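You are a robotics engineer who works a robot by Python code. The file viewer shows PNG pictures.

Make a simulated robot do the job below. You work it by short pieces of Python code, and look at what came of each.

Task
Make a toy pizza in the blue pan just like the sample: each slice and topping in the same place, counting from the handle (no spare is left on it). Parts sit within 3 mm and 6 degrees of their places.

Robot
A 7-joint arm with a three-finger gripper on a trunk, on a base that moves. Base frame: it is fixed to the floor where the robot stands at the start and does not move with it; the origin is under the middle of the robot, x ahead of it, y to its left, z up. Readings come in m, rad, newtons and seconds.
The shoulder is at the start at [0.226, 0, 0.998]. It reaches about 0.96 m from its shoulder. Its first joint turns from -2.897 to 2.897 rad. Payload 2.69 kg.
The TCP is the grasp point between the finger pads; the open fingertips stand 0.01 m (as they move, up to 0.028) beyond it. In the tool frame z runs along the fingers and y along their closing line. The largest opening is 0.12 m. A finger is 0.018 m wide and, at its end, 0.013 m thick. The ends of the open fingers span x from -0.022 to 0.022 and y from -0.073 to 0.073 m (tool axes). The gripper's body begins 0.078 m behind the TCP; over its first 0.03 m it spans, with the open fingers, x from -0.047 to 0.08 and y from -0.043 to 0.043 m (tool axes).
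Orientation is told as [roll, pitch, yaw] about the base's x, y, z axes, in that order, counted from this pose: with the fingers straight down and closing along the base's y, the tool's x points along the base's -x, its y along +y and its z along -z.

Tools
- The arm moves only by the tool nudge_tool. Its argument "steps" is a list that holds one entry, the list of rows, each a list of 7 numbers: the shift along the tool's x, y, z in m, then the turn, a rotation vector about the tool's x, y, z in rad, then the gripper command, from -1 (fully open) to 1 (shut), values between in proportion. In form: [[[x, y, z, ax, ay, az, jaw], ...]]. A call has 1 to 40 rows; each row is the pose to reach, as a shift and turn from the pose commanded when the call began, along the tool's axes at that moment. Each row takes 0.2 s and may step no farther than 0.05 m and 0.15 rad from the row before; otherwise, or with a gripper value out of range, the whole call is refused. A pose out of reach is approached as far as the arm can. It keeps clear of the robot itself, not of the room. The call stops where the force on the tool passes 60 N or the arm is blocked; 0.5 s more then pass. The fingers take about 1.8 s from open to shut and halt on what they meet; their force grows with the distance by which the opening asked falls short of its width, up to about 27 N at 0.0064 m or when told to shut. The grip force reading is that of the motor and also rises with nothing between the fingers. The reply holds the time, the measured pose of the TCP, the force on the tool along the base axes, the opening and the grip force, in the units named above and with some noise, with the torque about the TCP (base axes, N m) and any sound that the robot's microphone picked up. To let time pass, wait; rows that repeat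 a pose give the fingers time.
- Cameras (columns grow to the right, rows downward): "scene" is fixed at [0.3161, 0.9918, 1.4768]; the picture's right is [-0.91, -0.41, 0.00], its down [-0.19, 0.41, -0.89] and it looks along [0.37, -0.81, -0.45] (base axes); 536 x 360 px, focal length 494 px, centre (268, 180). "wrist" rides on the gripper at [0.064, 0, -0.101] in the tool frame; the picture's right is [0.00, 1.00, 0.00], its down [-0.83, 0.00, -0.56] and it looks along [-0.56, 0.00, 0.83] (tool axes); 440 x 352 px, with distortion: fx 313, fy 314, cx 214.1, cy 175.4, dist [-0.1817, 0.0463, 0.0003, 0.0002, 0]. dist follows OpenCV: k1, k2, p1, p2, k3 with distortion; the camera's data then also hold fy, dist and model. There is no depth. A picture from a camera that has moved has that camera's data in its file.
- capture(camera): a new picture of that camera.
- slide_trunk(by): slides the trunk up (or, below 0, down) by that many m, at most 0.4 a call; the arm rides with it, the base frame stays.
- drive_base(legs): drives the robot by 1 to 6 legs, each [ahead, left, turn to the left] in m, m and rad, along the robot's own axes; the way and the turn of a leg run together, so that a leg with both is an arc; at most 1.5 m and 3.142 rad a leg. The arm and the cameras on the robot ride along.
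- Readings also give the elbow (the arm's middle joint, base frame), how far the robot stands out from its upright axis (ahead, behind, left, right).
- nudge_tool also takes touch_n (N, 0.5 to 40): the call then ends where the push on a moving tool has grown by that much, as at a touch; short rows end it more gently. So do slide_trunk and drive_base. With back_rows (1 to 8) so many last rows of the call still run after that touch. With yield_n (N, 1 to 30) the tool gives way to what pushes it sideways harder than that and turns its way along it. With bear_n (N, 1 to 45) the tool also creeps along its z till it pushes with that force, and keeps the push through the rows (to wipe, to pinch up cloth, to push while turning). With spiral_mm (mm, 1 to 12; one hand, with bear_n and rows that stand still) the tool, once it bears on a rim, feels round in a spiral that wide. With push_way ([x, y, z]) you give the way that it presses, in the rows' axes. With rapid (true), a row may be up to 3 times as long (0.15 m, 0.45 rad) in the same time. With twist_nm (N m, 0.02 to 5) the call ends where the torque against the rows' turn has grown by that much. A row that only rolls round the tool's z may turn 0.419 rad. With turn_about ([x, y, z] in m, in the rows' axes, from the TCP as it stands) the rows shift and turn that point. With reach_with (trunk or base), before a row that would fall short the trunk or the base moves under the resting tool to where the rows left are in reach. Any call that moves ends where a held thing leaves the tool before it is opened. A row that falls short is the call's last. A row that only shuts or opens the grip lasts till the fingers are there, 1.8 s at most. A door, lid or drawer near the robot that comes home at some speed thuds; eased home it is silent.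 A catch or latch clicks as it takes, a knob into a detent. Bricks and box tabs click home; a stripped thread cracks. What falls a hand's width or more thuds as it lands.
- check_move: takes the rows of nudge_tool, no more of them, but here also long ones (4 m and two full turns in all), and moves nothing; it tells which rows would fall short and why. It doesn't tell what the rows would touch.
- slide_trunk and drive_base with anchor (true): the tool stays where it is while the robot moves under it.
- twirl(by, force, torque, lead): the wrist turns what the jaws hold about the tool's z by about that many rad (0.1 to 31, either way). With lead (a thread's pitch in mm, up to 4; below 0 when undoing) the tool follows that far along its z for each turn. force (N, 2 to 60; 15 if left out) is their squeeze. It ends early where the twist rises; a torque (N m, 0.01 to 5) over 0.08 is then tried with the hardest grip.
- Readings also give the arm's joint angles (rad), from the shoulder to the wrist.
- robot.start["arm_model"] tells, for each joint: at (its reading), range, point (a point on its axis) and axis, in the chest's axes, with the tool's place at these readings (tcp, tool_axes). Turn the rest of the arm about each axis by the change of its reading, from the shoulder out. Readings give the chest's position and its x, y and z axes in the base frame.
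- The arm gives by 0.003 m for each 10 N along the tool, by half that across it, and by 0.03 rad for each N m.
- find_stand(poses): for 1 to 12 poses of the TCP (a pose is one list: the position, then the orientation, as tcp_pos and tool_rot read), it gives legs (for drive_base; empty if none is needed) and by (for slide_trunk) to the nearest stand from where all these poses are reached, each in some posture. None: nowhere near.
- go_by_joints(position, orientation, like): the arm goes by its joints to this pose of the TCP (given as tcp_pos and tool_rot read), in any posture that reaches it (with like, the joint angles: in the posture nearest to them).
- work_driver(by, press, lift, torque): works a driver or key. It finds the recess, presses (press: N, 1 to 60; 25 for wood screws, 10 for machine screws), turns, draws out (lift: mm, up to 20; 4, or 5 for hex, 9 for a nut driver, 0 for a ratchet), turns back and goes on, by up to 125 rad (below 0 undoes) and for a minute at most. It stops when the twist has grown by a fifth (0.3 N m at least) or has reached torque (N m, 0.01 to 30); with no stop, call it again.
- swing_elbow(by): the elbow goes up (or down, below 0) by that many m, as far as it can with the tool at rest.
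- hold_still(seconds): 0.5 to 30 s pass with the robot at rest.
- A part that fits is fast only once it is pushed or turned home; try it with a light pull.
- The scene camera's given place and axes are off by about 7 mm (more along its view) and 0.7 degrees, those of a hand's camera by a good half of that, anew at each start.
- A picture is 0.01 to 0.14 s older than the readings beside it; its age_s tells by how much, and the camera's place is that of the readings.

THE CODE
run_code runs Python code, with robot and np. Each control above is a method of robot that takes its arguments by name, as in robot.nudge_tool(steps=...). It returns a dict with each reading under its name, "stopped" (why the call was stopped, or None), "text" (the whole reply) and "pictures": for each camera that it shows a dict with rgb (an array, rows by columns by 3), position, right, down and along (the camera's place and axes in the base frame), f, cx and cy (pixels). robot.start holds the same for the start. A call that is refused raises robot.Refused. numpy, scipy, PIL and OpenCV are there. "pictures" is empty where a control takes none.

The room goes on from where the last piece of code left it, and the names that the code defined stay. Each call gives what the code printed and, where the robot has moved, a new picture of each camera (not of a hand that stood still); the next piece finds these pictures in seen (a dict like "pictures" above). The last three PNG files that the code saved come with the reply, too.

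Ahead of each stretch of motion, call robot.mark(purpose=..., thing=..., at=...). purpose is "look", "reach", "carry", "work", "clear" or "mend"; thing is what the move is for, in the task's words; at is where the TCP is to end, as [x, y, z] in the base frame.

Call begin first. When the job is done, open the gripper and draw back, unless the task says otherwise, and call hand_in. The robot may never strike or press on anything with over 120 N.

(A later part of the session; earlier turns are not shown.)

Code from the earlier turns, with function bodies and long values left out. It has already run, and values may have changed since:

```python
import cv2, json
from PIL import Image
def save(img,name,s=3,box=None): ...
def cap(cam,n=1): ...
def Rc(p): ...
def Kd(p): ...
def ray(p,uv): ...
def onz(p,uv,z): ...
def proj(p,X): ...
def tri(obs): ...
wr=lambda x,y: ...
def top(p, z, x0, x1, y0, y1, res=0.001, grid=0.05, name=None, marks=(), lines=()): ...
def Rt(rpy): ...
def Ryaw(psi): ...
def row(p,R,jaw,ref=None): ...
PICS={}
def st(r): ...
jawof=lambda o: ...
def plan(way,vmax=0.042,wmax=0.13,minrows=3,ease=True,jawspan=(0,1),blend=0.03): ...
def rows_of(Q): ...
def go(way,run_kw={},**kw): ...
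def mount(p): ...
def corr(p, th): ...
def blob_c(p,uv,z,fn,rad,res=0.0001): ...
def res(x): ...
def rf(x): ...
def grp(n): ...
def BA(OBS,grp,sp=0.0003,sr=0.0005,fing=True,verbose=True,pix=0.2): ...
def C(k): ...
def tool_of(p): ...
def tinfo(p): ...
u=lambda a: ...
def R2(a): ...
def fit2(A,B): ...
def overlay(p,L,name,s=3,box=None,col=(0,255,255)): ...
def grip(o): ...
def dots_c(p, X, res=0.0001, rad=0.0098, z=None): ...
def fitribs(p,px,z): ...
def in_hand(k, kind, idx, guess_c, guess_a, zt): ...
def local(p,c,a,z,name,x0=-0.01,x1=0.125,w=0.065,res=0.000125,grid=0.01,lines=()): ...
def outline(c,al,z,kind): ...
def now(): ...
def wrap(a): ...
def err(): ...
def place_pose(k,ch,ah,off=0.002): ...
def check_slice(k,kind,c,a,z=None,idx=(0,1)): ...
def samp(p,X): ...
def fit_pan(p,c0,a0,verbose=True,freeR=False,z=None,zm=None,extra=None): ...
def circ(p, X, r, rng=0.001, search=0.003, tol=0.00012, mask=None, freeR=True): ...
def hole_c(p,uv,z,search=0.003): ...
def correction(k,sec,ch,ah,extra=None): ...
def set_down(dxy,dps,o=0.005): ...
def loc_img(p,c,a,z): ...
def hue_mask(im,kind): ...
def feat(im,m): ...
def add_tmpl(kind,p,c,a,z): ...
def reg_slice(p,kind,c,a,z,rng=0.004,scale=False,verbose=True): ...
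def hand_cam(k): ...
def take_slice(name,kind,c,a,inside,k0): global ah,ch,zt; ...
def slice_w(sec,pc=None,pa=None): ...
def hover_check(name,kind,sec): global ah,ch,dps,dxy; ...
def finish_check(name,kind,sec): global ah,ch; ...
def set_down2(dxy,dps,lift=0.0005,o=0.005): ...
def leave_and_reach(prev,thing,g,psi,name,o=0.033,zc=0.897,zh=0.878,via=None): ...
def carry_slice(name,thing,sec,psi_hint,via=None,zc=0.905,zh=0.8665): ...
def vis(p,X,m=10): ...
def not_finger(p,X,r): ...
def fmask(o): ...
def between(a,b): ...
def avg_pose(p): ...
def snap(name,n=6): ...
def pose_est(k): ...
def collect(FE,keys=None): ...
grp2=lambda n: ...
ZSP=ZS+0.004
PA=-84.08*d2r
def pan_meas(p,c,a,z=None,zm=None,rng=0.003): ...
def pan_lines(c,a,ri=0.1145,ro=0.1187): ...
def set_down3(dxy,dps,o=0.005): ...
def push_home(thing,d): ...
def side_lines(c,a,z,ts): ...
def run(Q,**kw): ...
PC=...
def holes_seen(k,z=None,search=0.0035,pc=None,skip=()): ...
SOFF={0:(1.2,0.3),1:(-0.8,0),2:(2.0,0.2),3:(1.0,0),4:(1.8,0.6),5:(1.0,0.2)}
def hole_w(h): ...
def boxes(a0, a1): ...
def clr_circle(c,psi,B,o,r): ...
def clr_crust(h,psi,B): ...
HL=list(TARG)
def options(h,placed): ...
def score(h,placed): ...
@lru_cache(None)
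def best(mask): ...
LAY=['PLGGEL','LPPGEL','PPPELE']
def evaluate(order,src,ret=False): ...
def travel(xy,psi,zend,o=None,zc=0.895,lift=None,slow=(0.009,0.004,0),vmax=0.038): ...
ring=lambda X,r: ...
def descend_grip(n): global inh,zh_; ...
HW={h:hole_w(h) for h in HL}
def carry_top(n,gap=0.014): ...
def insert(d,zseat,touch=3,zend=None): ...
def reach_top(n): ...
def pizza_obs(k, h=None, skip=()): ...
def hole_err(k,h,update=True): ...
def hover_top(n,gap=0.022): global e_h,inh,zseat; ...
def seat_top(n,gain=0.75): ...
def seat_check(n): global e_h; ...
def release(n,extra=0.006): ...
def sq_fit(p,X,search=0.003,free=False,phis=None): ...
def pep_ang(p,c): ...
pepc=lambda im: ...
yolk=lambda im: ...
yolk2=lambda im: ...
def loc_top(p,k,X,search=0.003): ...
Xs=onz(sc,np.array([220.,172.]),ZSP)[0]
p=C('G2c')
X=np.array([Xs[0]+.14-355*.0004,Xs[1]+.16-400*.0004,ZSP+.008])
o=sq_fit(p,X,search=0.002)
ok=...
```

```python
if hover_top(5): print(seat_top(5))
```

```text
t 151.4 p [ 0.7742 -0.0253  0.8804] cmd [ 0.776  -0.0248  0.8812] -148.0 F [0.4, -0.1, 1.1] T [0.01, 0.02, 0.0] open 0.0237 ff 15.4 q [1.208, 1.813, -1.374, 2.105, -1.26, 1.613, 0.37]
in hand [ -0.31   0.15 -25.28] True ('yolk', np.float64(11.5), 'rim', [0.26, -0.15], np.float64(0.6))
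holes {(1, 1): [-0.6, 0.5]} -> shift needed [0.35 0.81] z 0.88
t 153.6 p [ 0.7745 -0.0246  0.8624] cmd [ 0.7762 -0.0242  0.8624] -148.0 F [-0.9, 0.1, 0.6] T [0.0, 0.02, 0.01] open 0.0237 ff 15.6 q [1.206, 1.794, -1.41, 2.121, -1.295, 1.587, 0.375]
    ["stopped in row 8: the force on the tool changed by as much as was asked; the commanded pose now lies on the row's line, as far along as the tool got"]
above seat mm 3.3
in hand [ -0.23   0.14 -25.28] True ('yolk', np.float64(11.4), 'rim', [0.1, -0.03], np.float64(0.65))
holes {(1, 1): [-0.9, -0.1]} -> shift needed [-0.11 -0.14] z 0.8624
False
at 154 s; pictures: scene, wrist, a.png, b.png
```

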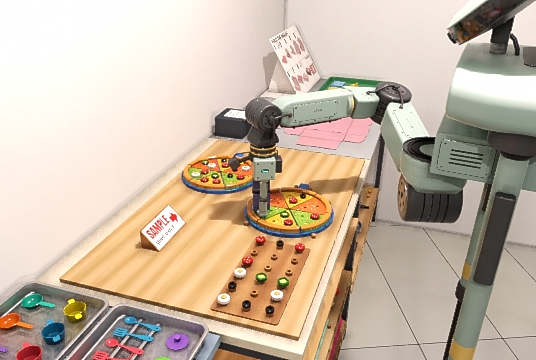

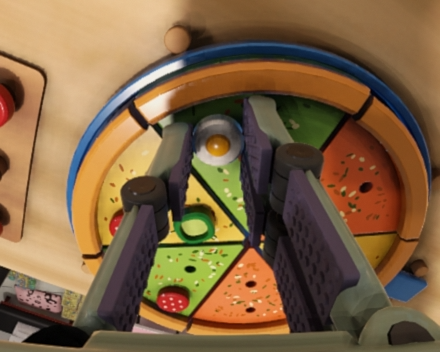

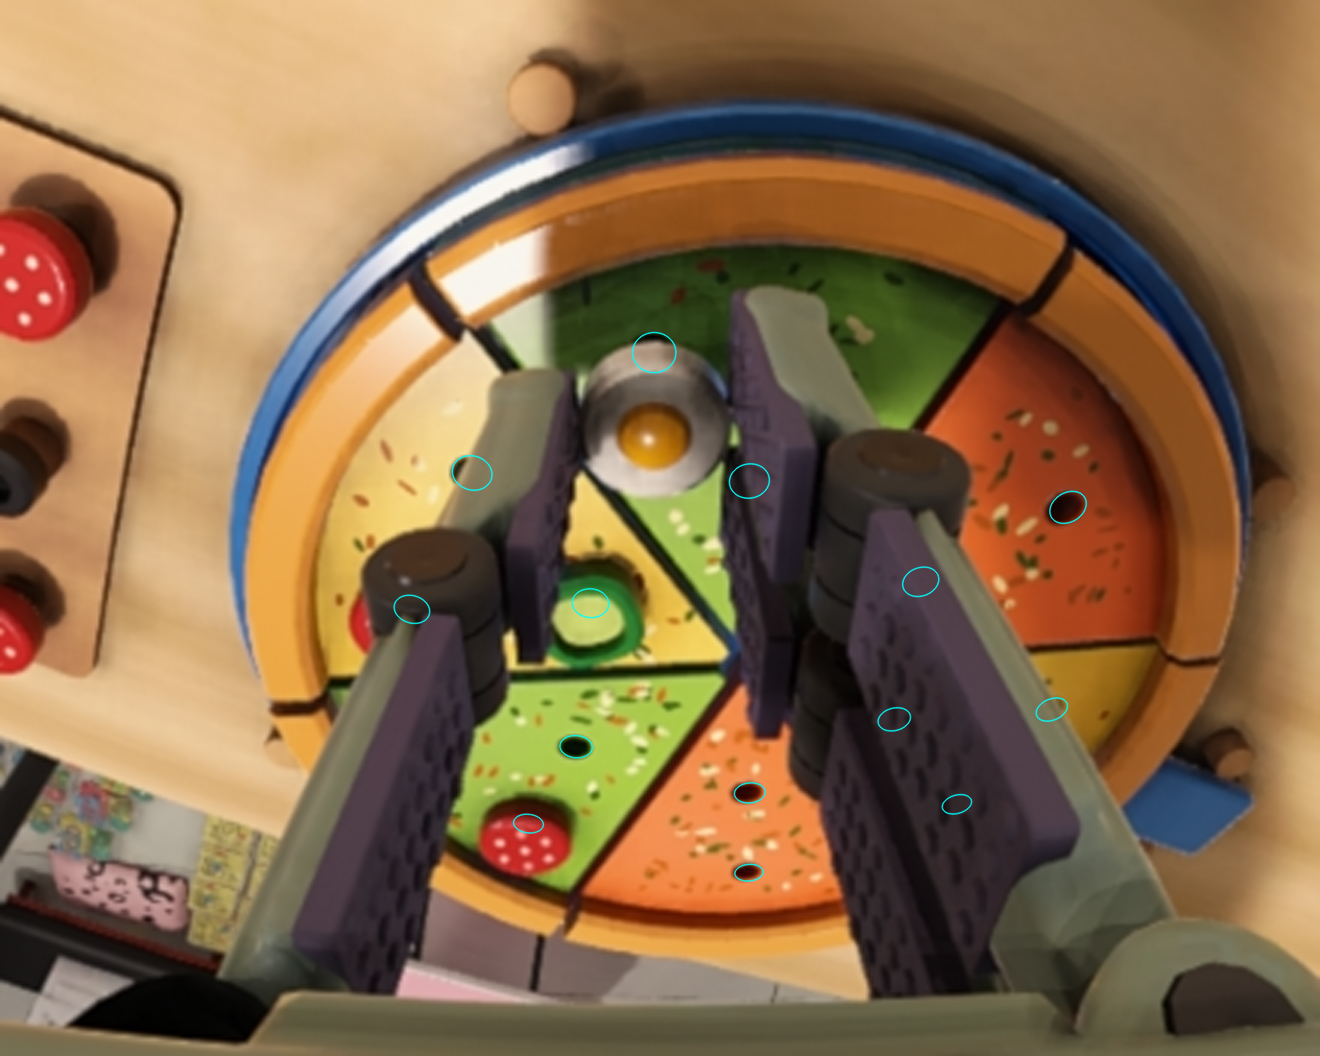

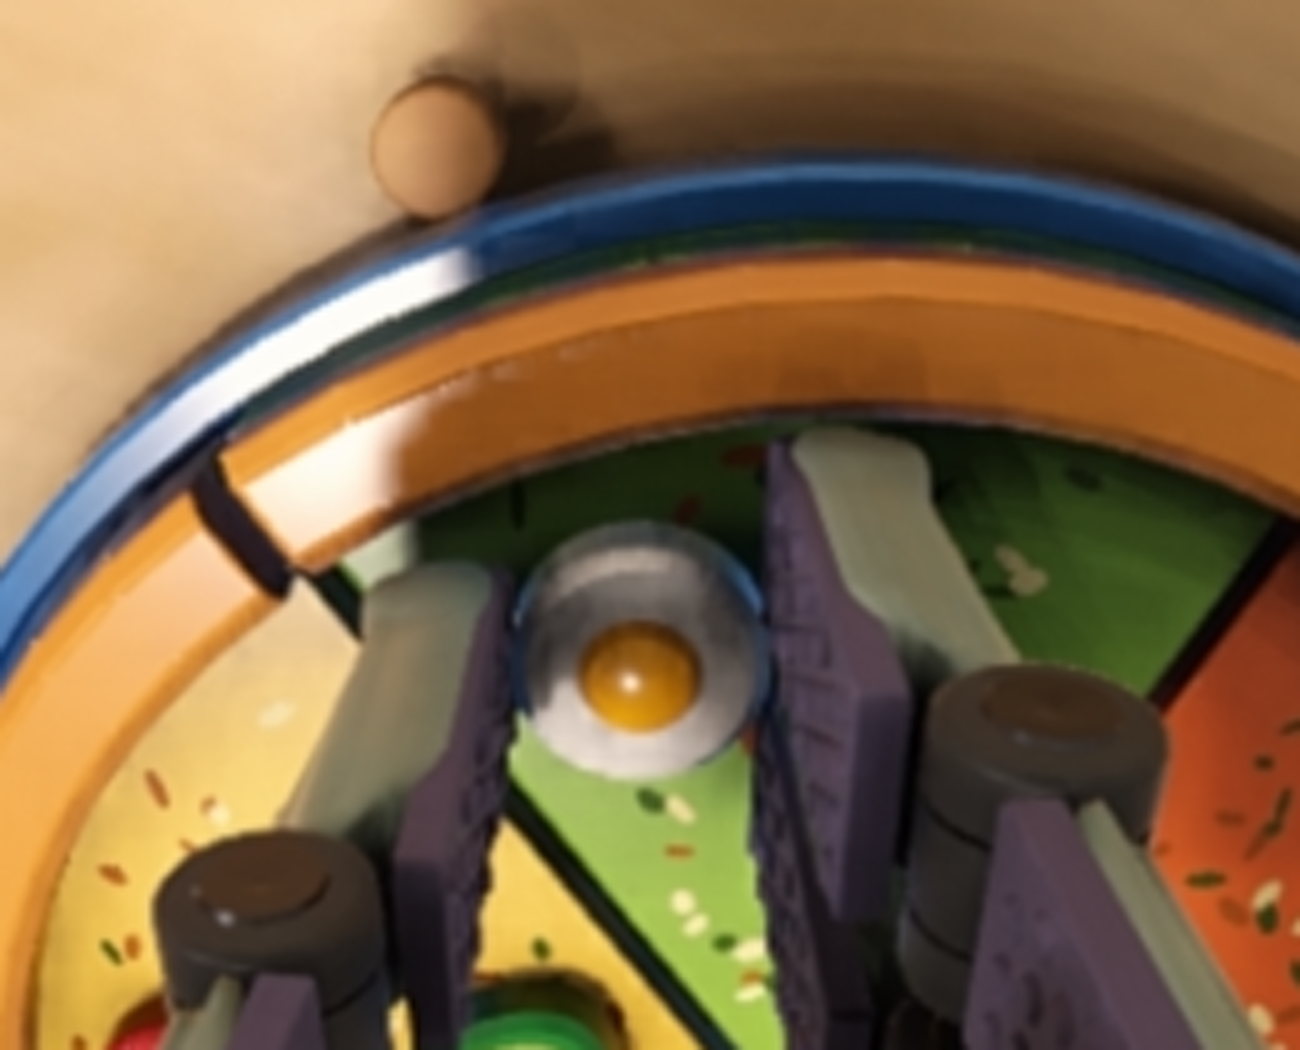

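```python
print(release(5,extra=0.005))
Image.fromarray(np.hstack([cv2.resize(PICS[k]['rgb'][60:220,130:310],None,fx=4,fy=4,interpolation=cv2.INTER_CUBIC) for k in('T5e','T5f') if k in PICS])).save('a.png')
```

```text
t 154.2 p [ 0.7745 -0.0246  0.8624] cmd [ 0.7762 -0.0242  0.8624] -148.0 F [-0.1, 0.1, -0.3] T [0.02, 0.0, 0.01] open 0.0289 ff 0.1 q [1.206, 1.794, -1.41, 2.121, -1.295, 1.587, 0.375]
    ['mean force: [-0.28, -0.25, 0.21]']
after release moved [-2.19 -0.  ] True ('yolk', np.float64(11.06), 'rim', [0.1, 0.07], np.float64(0.6))
False
at 154 s; pictures: scene, wrist, a.png
```

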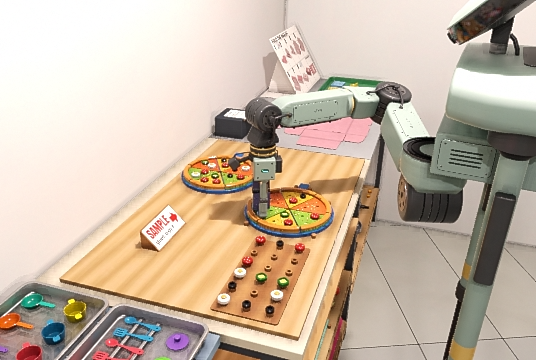

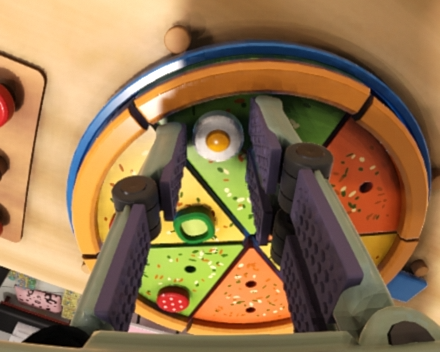

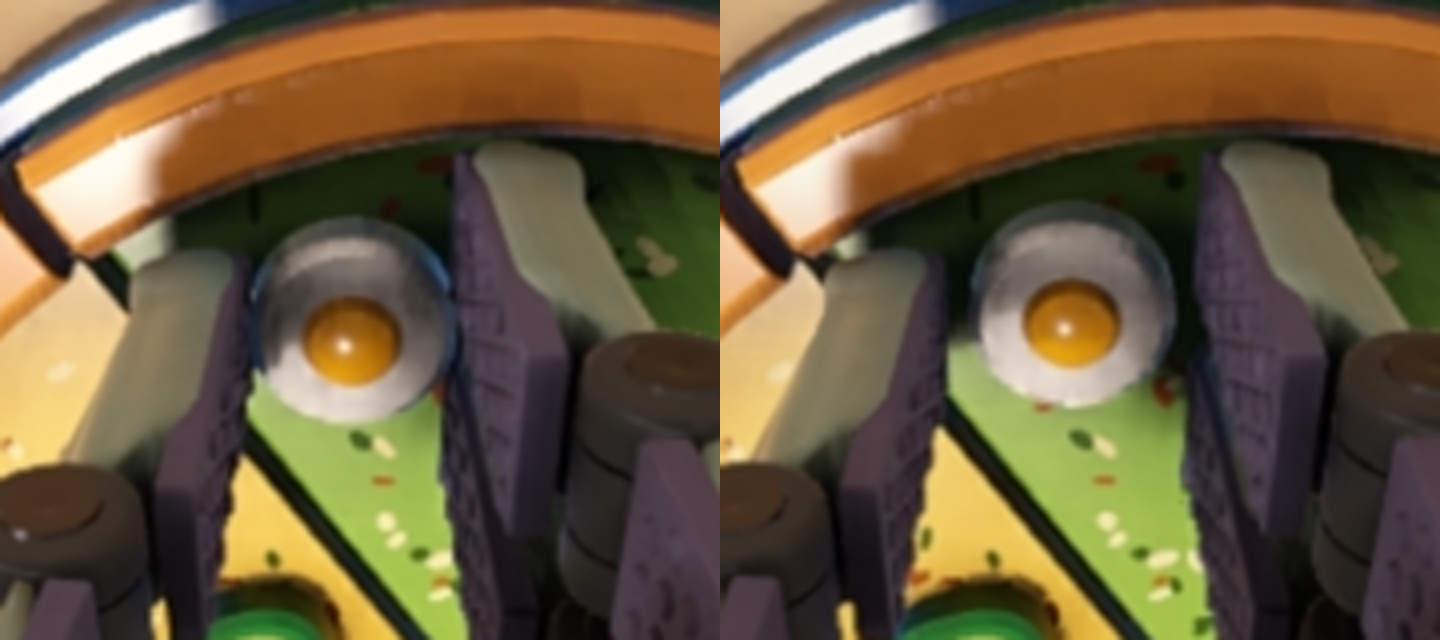

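```python
reach_top(6)
if descend_grip(6): print(hover_top(6))
Image.fromarray(np.hstack([cv2.resize(PICS[k]['rgb'][60:220,130:310],None,fx=3,fy=3,interpolation=cv2.INTER_CUBIC) for k in('T6a','T6c','T6d') if k in PICS])).save('b.png')
```

```text
t 156.6 p [0.7186 0.1746 0.8738] cmd [0.72   0.1738 0.873 ] -142.0 F [0.0, -0.2, 0.2] T [0.0, -0.02, 0.0] open 0.0327 ff 0.0 q [0.724, 1.854, -1.388, 2.19, -1.232, 1.552, 0.829]
top [0.7179 0.1735 0.832 ] True ('dots', np.float64(36.0), np.float64(6.89), np.float64(40.8)) corr [-0.5 -0.6]
t 157.8 p [0.7187 0.1735 0.8567] cmd [0.7196 0.1733 0.8564] -142.0 F [0.3, 0.0, 0.4] T [-0.04, 0.02, -0.04] open 0.0327 ff 0.1 q [0.728, 1.834, -1.422, 2.206, -1.267, 1.527, 0.833]
at grip True ('dots', np.float64(36.2), np.float64(6.85), np.float64(42.6)) off [-0.1 -0.8]
t 158.6 p [0.7187 0.1736 0.8566] cmd [0.7196 0.1733 0.8564] -142.0 F [0.4, 0.1, -0.4] T [0.03, 0.05, -0.03] open 0.0234 ff 17.5 q [0.728, 1.834, -1.422, 2.206, -1.267, 1.527, 0.833]
    ['mean force: [-0.2, -0.13, -0.1]']
in hand [ -0.21   0.17 -24.27] True ('dots', np.float64(57.7), np.float64(6.85), np.float64(34.1))
t 161.6 p [ 0.7616 -0.0563  0.8808] cmd [ 0.7632 -0.0549  0.8812] -142.0 F [0.5, 0.0, 0.1] T [0.02, -0.04, 0.01] open 0.0234 ff 16.8 q [1.279, 1.717, -1.309, 2.131, -1.307, 1.712, 0.229]
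in hand [ -0.22   0.21 -24.27] True ('dots', np.float64(57.7), np.float64(6.81), np.float64(43.8))
holes {(1, 1): [-0.2, 0.4], (3, 2): [0.2, 0.0]} -> shift needed [0.48 1.04] z 0.8805
True
at 162 s; pictures: scene, wrist, a.png, b.png
```

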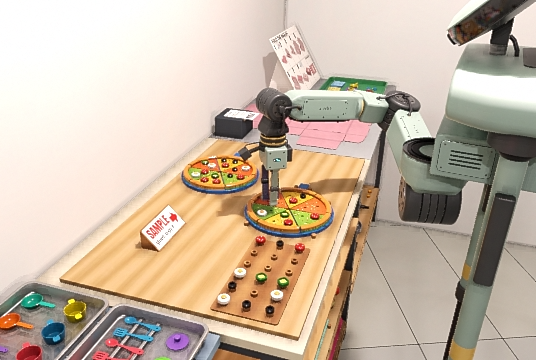

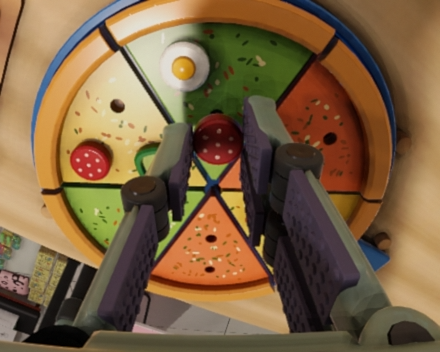

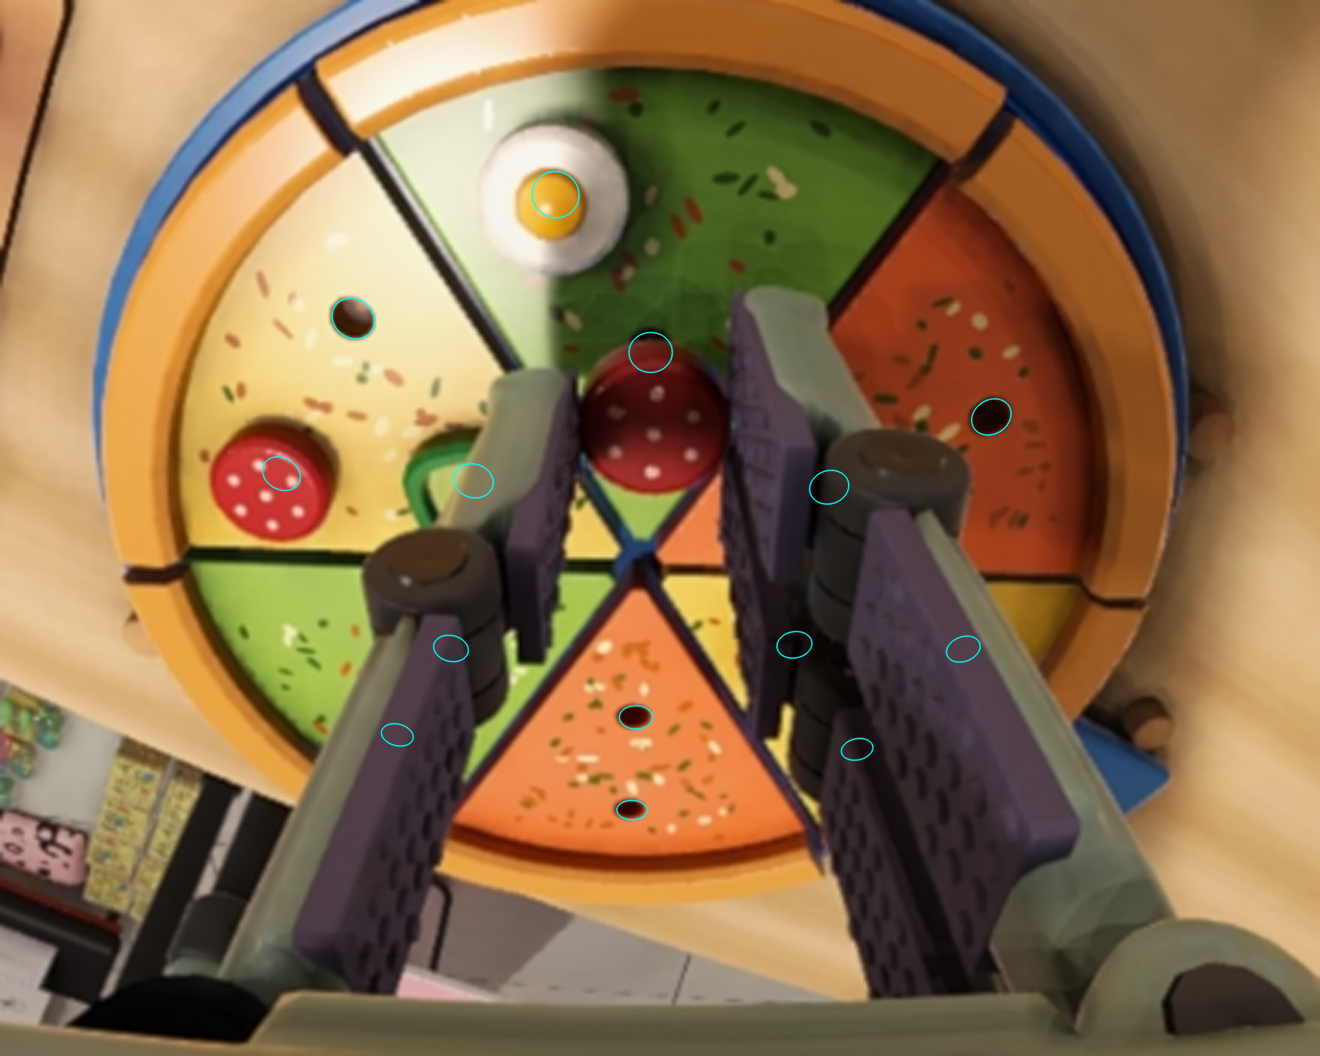

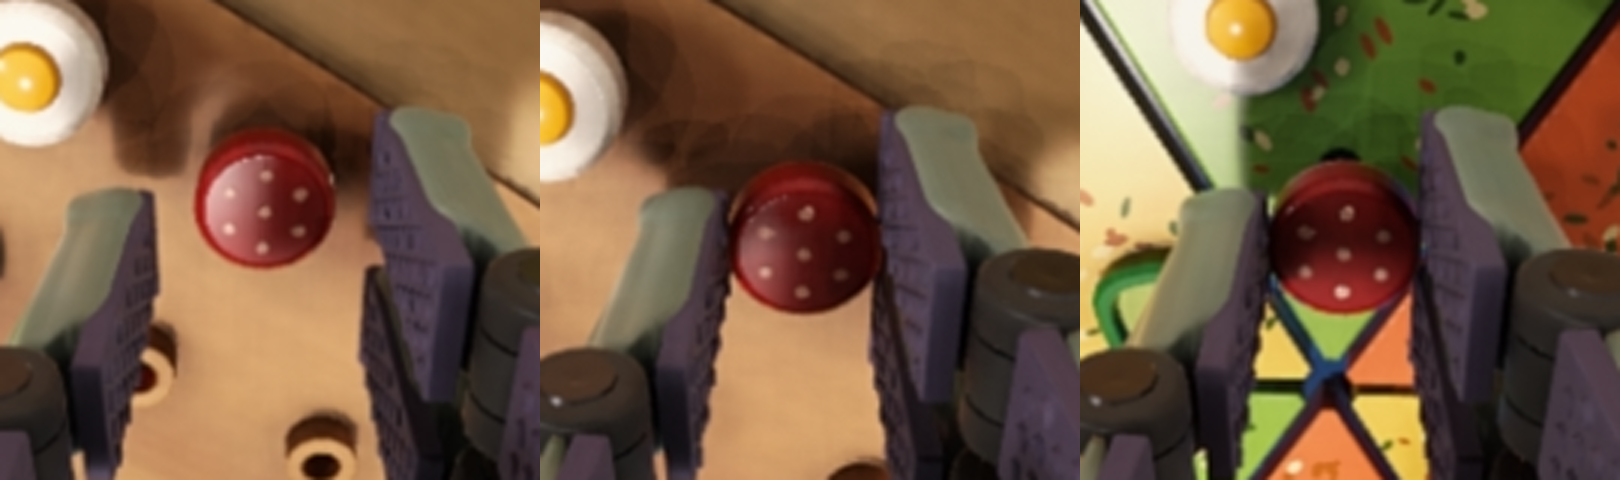

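```python
print(seat_top(6))
print(LAY if np.size(LAY)<40 else '', SOFF)
for g in HL:
    v=R2(-(PA+g[0]*np.pi/3))@(HW[g]-PC); print(g,np.round(v*1e3,1))
```

```text
t 164.1 p [ 0.7619 -0.0543  0.8592] cmd [ 0.7636 -0.0541  0.8592] -142.0 F [-0.6, 0.6, -0.5] T [0.03, -0.01, 0.01] open 0.0234 ff 17.3 q [1.278, 1.695, -1.354, 2.147, -1.351, 1.682, 0.234]
    ["stopped in row 9: the force on the tool changed by as much as was asked; the commanded pose now lies on the row's line, as far along as the tool got"]
above seat mm 0.2
in hand [ -0.23   0.21 -24.27] True ('dots', np.float64(57.6), np.float64(6.81), np.float64(45.5))
holes {(1, 1): [-1.0, -0.7], (3, 2): [-0.9, -0.7]} -> shift needed [-0.97 -0.19] z 0.8594
True
['PLGGEL', 'LPPGEL', 'PPPELE'] {0: (1.2, 0.3), 1: (-0.8, 0), 2: (2.0, 0.2), 3: (1.0, 0), 4: (1.8, 0.6), 5: (1.0, 0.2)}
(0, 0) [39.9  0.2]
(0, 1) [74.  19.3]
(0, 2) [ 74.  -18.7]
(1, 0) [42.1  0.1]
(1, 1) [76.1  0.1]
(2, 0) [48.2 -0. ]
(2, 1) [76.2 16.9]
(3, 0) [39.2 -0.6]
(3, 1) [73.2 18.4]
(3, 2) [ 73.2 -19.6]
(4, 0) [48.  -0.4]
(4, 1) [76.  16.5]
(5, 0) [43.4  0.2]
(5, 1) [77.4  0.2]
at 164 s; pictures: scene, wrist, b.png
```

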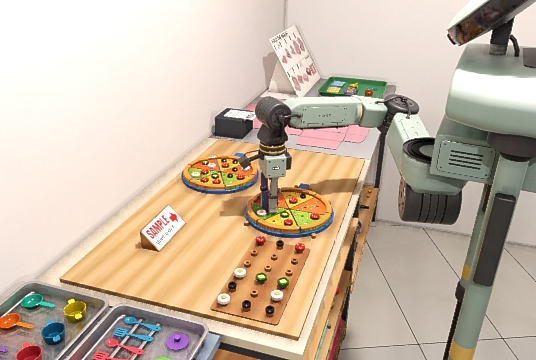

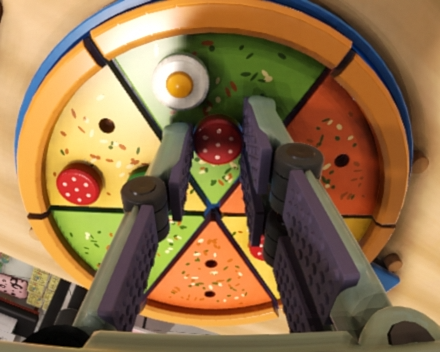

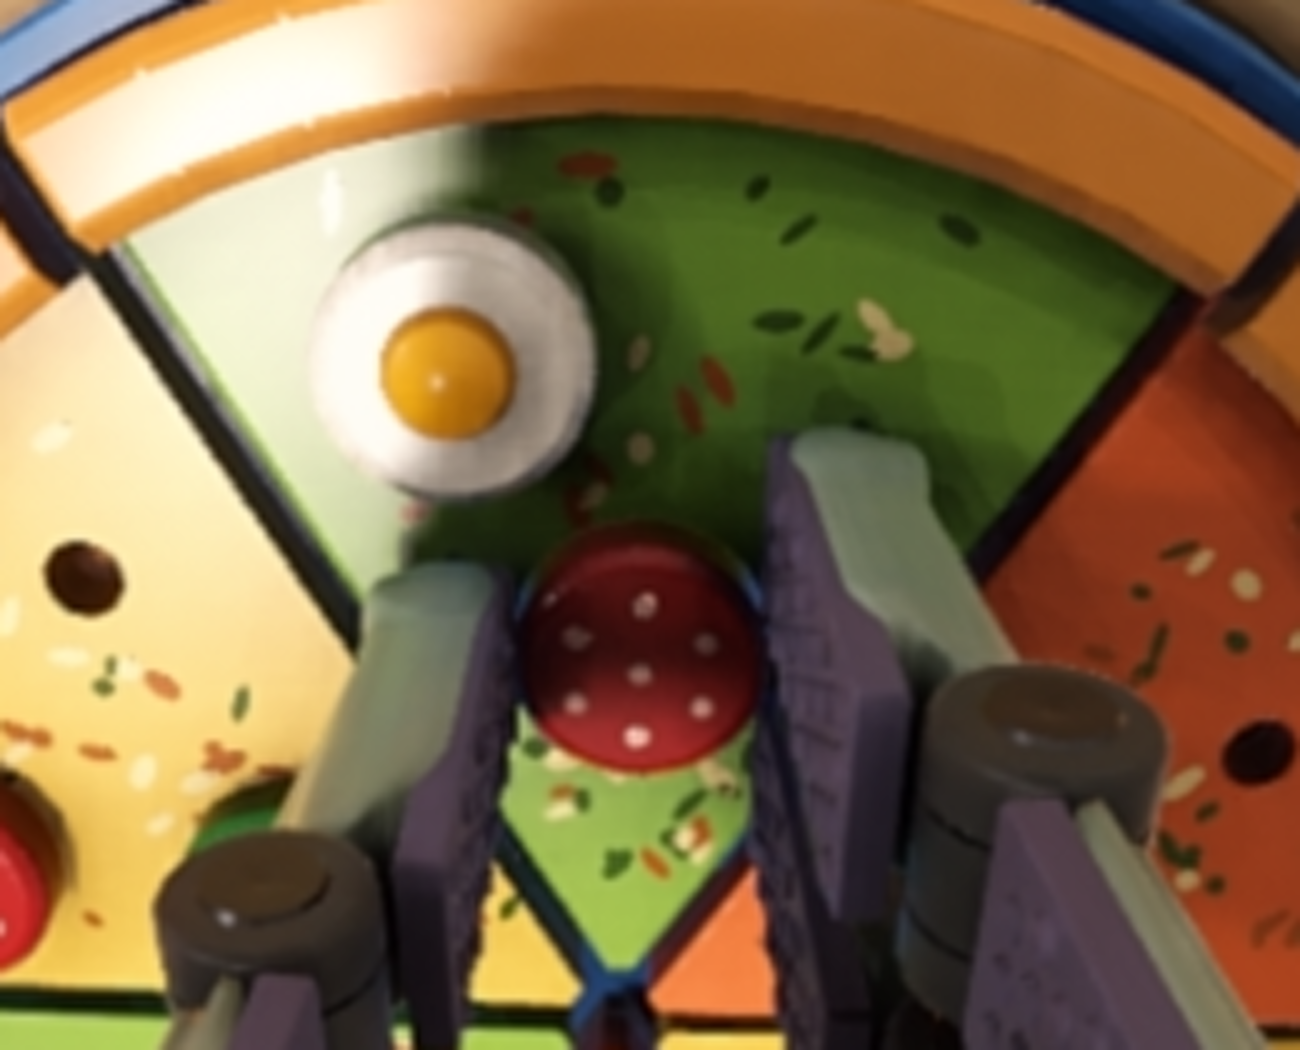

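```python
def gap_view(ks,name='a.png',r=0.125,res=0.0003):
    Image.fromarray(np.hstack([top(C(k),ZSP,PC[0]-r,PC[0]+r,PC[1]-r,PC[1]+r,res,grid=0,marks=[PC]) for k in ks])).save(name)
d=-0.0017*u(PA+2*np.pi/3); push_home('green slice',d); snap('T6g')
for k in('T6e','T6g'):
    p=C(k); E=loc_top(p,'E',np.r_[HW[(2,1)],ZSP+.007]); hs=pizza_obs(k,(2,0)); com=np.mean([o[0][:2]-HW[g] for g,o in hs.items()],0)
    print(k,'egg',np.round(R2(-(PA+2*np.pi/3))@(E[0][:2]-com-PC)*1e3,2),E[1:],'common',np.round(com*1e3,2),list(hs), 'in hand',loc_top(hand_cam(k),'P',inh)[0])
gap_view(['T6e','T6g'])
```

```text
t 164.6 p [ 0.7618 -0.0556  0.8595] cmd [ 0.7622 -0.0551  0.8592] -142.0 F [-0.1, 0.0, -0.1] T [-0.01, -0.03, 0.02] open 0.0234 ff 17.4 q [1.281, 1.695, -1.354, 2.15, -1.349, 1.682, 0.234]
T6e egg [77.07 16.67] (np.True_, ('yolk', np.float64(11.42), 'rim', [-0.07, -0.05], np.float64(0.57))) common [-0.94 -0.73] [(1, 1), (3, 2)] in hand [-0.0002  0.0002 -0.0243]
T6g egg [76.63 16.69] (np.True_, ('yolk', np.float64(11.42), 'rim', [-0.06, -0.01], np.float64(0.58))) common [-0.75 -0.4 ] [(1, 1), (3, 2)] in hand [-0.0002  0.0002 -0.0243]
at 165 s; pictures: scene, wrist, a.png
```

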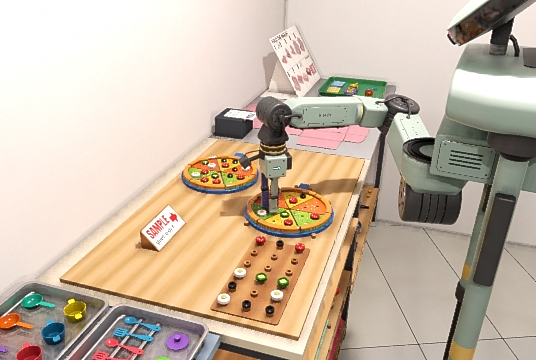

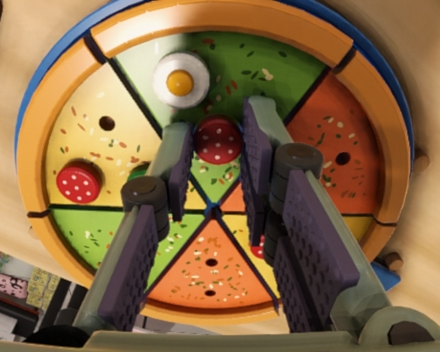

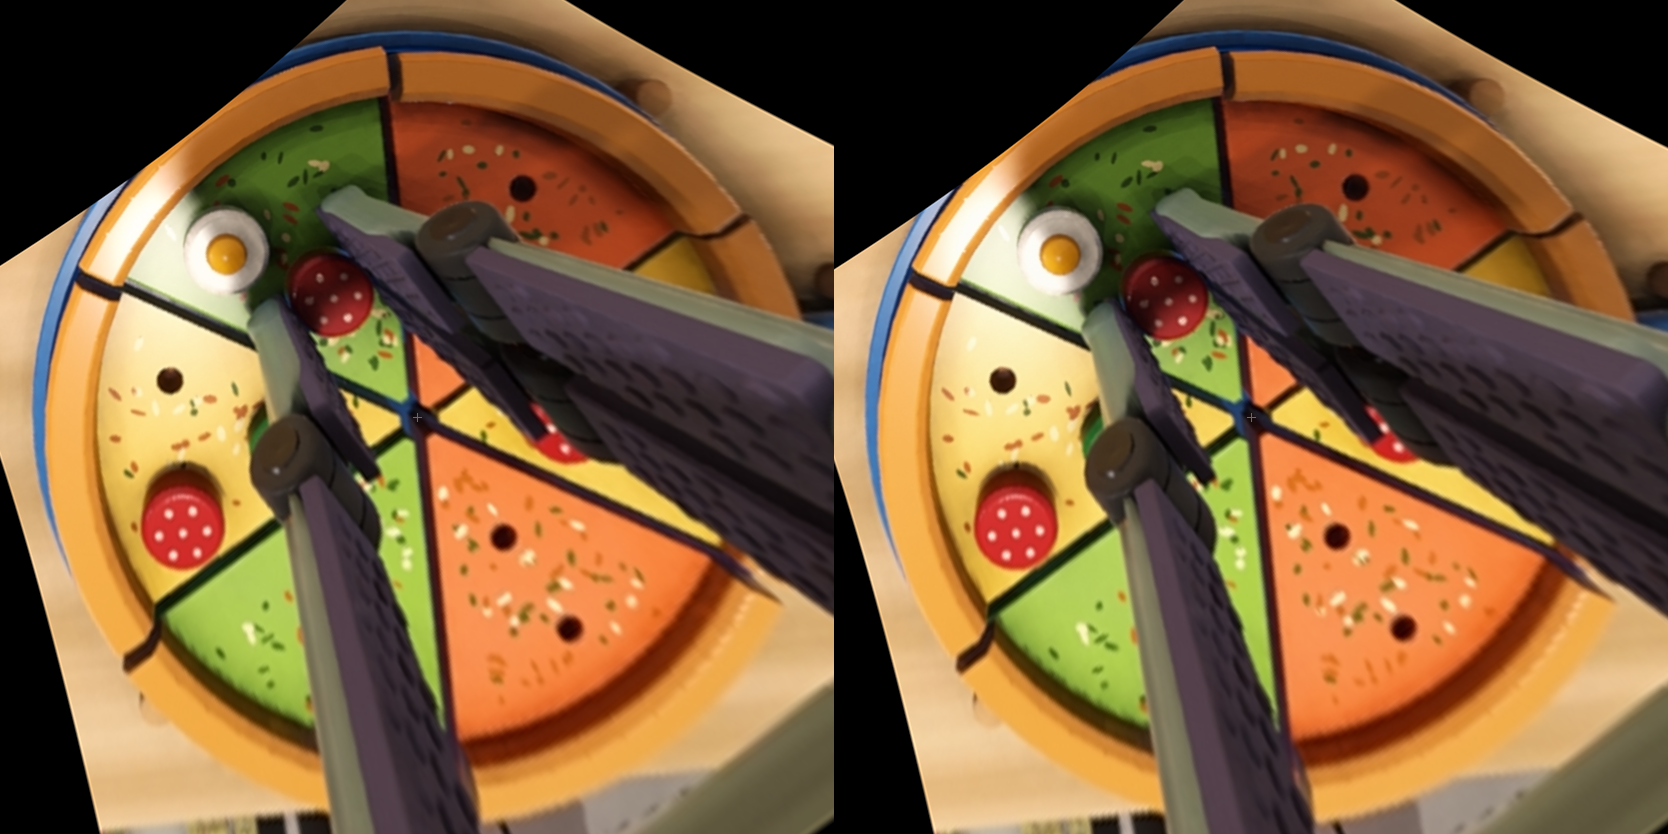

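```python
def patch_shift(k0,k1,X,W=0.012,res=0.0002,z=ZSP):
    a,b=[cv2.cvtColor(top(C(k),z,X[0]-W,X[0]+W,X[1]-W,X[1]+W,res,grid=0),cv2.COLOR_RGB2GRAY).astype(np.float32) for k in(k0,k1)]
    a,b=[i-cv2.GaussianBlur(i,(0,0),12) for i in(a,b)]
    M=np.eye(2,3,dtype=np.float32); cc,M=cv2.findTransformECC(a,b,M,cv2.MOTION_TRANSLATION,(3,200,1e-6),None,3)
    return -np.array([M[1,2],M[0,2]])*res,cc
def sp(k,r,t): return PC+R2(PA+k*np.pi/3)@[r,t]
for nm,X in [('s2',sp(2,.082,-.012)),('s3',sp(3,.076,-.012)),('s1',sp(1,.078,0)),('s5',sp(5,.05,0))]:
    s,cc=patch_shift('T6e','T6g',X); print(nm,np.round(R2(-(PA+2*np.pi/3))@s*1e3,2),round(cc,2))
print('hand',R2(-(PA+2*np.pi/3))@(pose_est('T6g')-pose_est('T6e'))[:2]*1e3)
```

```text
s2 [-0.07  0.19] 0.97
s3 [0.22 0.24] 1.0
s1 [0.44 0.14] 0.99
s5 [0.32 0.01] 0.99
hand [-0.7864  0.3424]
at 165 s; pictures: none, as the robot has not moved
```

```python
d=-0.0013*u(PA+2*np.pi/3); push_home('green slice',d); snap('T6h')
S={}
for nm,X in [('s2',sp(2,.082,-.012)),('s3',sp(3,.076,-.012)),('s1',sp(1,.078,0)),('s5',sp(5,.05,0))]:
    s,cc=patch_shift('T6e','T6h',X); S[nm]=s; print(nm,np.round(R2(-(PA+2*np.pi/3))@s*1e3,2),round(cc,2))
mv=S['s2']-np.mean([S[k] for k in('s1','s3','s5')],0); print('slice moved',R2(-(PA+2*np.pi/3))@mv*1e3)
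gap_view(['T6e','T6h'])
```

```text
t 165.1 p [ 0.7601 -0.0545  0.8595] cmd [ 0.7611 -0.0559  0.8592] -142.0 F [-0.2, -0.1, 0.3] T [0.02, -0.02, 0.01] open 0.0234 ff 17.2 q [1.285, 1.693, -1.353, 2.154, -1.349, 1.682, 0.234]
s2 [-0.95  0.73] 0.96
s3 [0.65 0.76] 0.99
s1 [0.8  0.54] 0.97
s5 [0.57 0.52] 0.98
slice moved [-1.6275  0.1216]
at 165 s; pictures: scene, wrist, a.png
```

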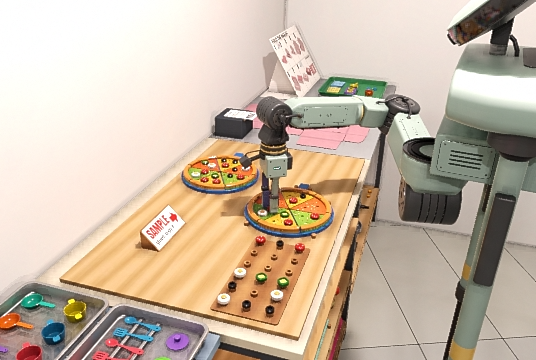

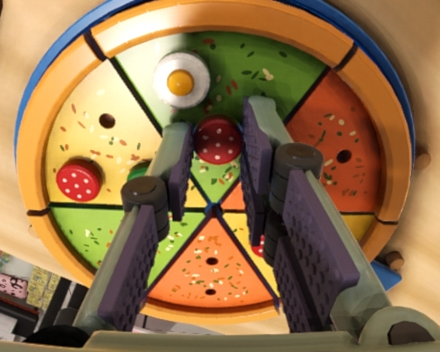

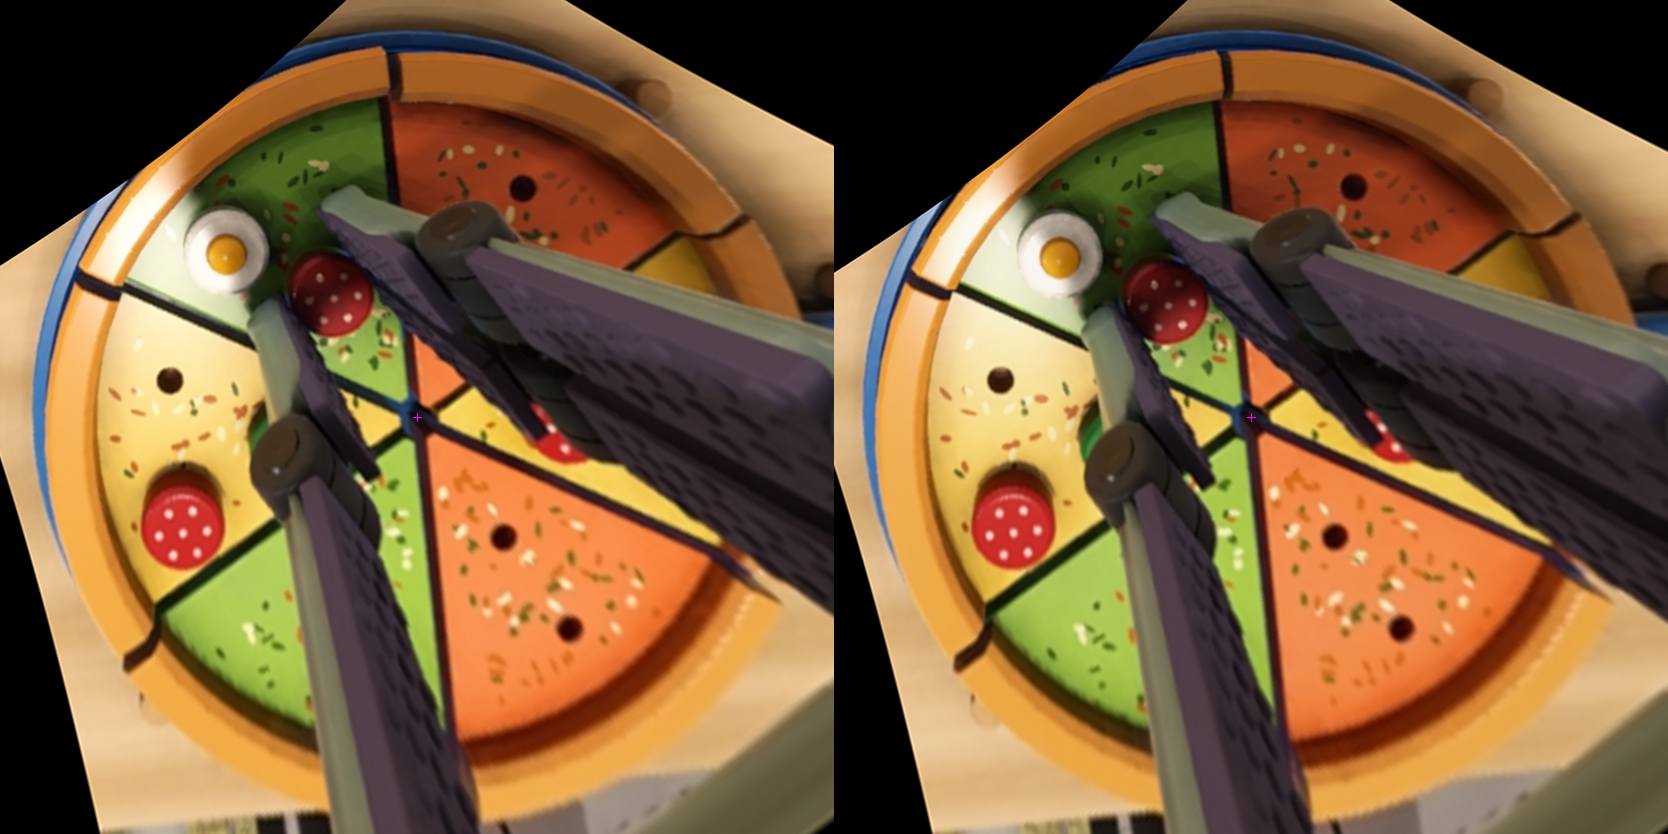

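```python
for g in HL:
    if g[0]==2: HW[g]=HW[g]+mv
if release(6,extra=0.005):
    reach_top(7)
    if descend_grip(7): print(hover_top(7))
Image.fromarray(np.hstack([cv2.resize(PICS[k]['rgb'][60:220,130:310],None,fx=3,fy=3,interpolation=cv2.INTER_CUBIC) for k in('T6f','T7a','T7c') if k in PICS])).save('b.png')
```

```text
t 165.7 p [ 0.7598 -0.0547  0.8595] cmd [ 0.7611 -0.0559  0.8592] -142.0 F [0.7, -0.4, 0.1] T [-0.03, -0.02, 0.03] open 0.0291 ff 0.0 q [1.286, 1.693, -1.353, 2.155, -1.349, 1.684, 0.234]
    ['mean force: [0.41, 0.27, -0.11]']
after release moved [-0.4   0.06] True ('dots', np.float64(57.0), np.float64(6.81), np.float64(52.0))
t 168.2 p [0.6813 0.0798 0.8729] cmd [0.6818 0.0792 0.873 ] -140.0 F [-0.5, -0.7, 0.6] T [-0.01, -0.02, 0.04] open 0.0291 ff 0.1 q [1.059, 1.81, -1.283, 2.389, -1.201, 1.585, 0.67]
top [0.6808 0.0798 0.833 ] True ('hole', np.float64(8.42), np.float64(0.83)) corr [0.1 0.1]
t 169.2 p [0.6808 0.0799 0.8564] cmd [0.6818 0.0793 0.8567] -140.0 F [0.3, -0.6, 0.6] T [0.0, 0.01, 0.0] open 0.0291 ff 0.0 q [1.059, 1.794, -1.328, 2.409, -1.243, 1.56, 0.677]
at grip True ('hole', np.float64(8.51), np.float64(0.9)) off [-0.9  0.4]
t 170.4 p [0.6808 0.08   0.8563] cmd [0.6818 0.0793 0.8567] -140.0 F [0.6, -0.2, 0.4] T [-0.03, 0.0, 0.01] open 0.0171 ff 16.4 q [1.059, 1.794, -1.328, 2.409, -1.243, 1.56, 0.677]
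    ['mean force: [0.12, -0.06, -0.27]']
in hand [ -0.67   0.43 -23.38] True ('hole', np.float64(8.65), np.float64(0.85))
t 173.0 p [ 0.6777 -0.0636  0.8811] cmd [ 0.6799 -0.0634  0.8813] -138.0 F [1.0, -0.6, -1.1] T [0.0, -0.03, 0.02] open 0.0171 ff 15.8 q [1.485, 1.717, -1.229, 2.37, -1.222, 1.695, 0.202]
in hand [  2.11   2.15 -23.38] False ('hole', np.float64(9.17), np.float64(0.39))
HAND CHECK FAILED
False
at 173 s; pictures: scene, wrist, b.png
```

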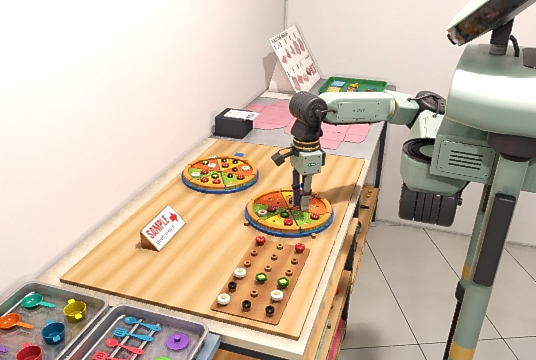

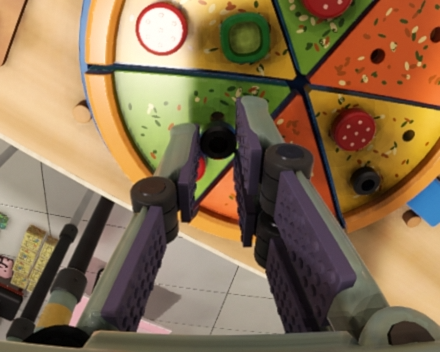

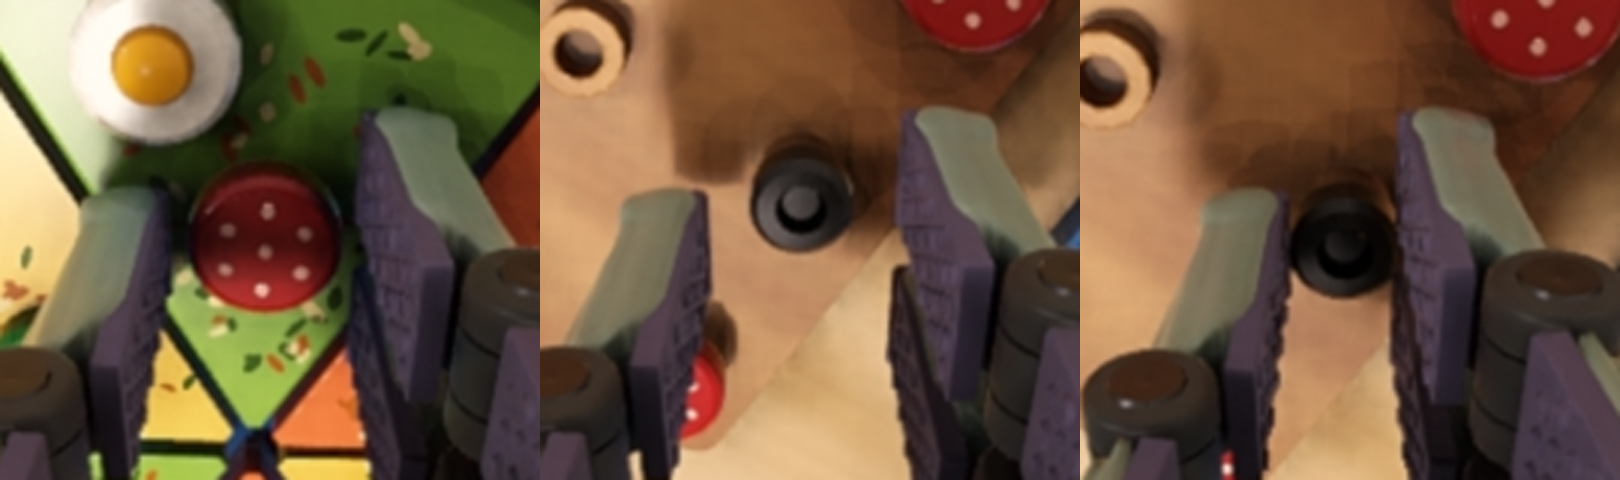

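```python
_lt2=loc_top
def loc_top(p,k,X,search=0.003):
    o=_lt2(p,k,X,search)
    if k=='L' and not o[1]:
        o=_lt2(p,k,X,0.0008)
    return o
print(loc_top(hand_cam('T7d'),'L',inh), inh)
ims=[]
for k in('T7c','T7d'):
    p=hand_cam(k); im=top(p,inh[2],-.016,.016,-.016,.016,0.00005,grid=0,lines=[ring(inh,.0043),ring(inh,.0086)]); ims.append((255*(im/255.)**0.45).astype(np.uint8))
Image.fromarray(np.hstack(ims)).save('b.png')
e_h=hole_err('T7d',(4,0))
overlay(C('T7d'),[ring(np.r_[HW[g],ZSP],0.0039) for g in HL if vis(C('T7d'),np.r_[HW[g],ZSP])],'a.png',3)
```

```text
(array([-0.0005,  0.0004, -0.0234]), np.True_, ('hole', np.float64(8.66), np.float64(0.96))) [-0.0007  0.0004 -0.0234]
holes {(0, 1): [-1.7, 0.1], (1, 0): [-1.5, -0.5]} -> shift needed [-0.21  0.34] z 0.8812
at 173 s; pictures: b.png, a.png
```

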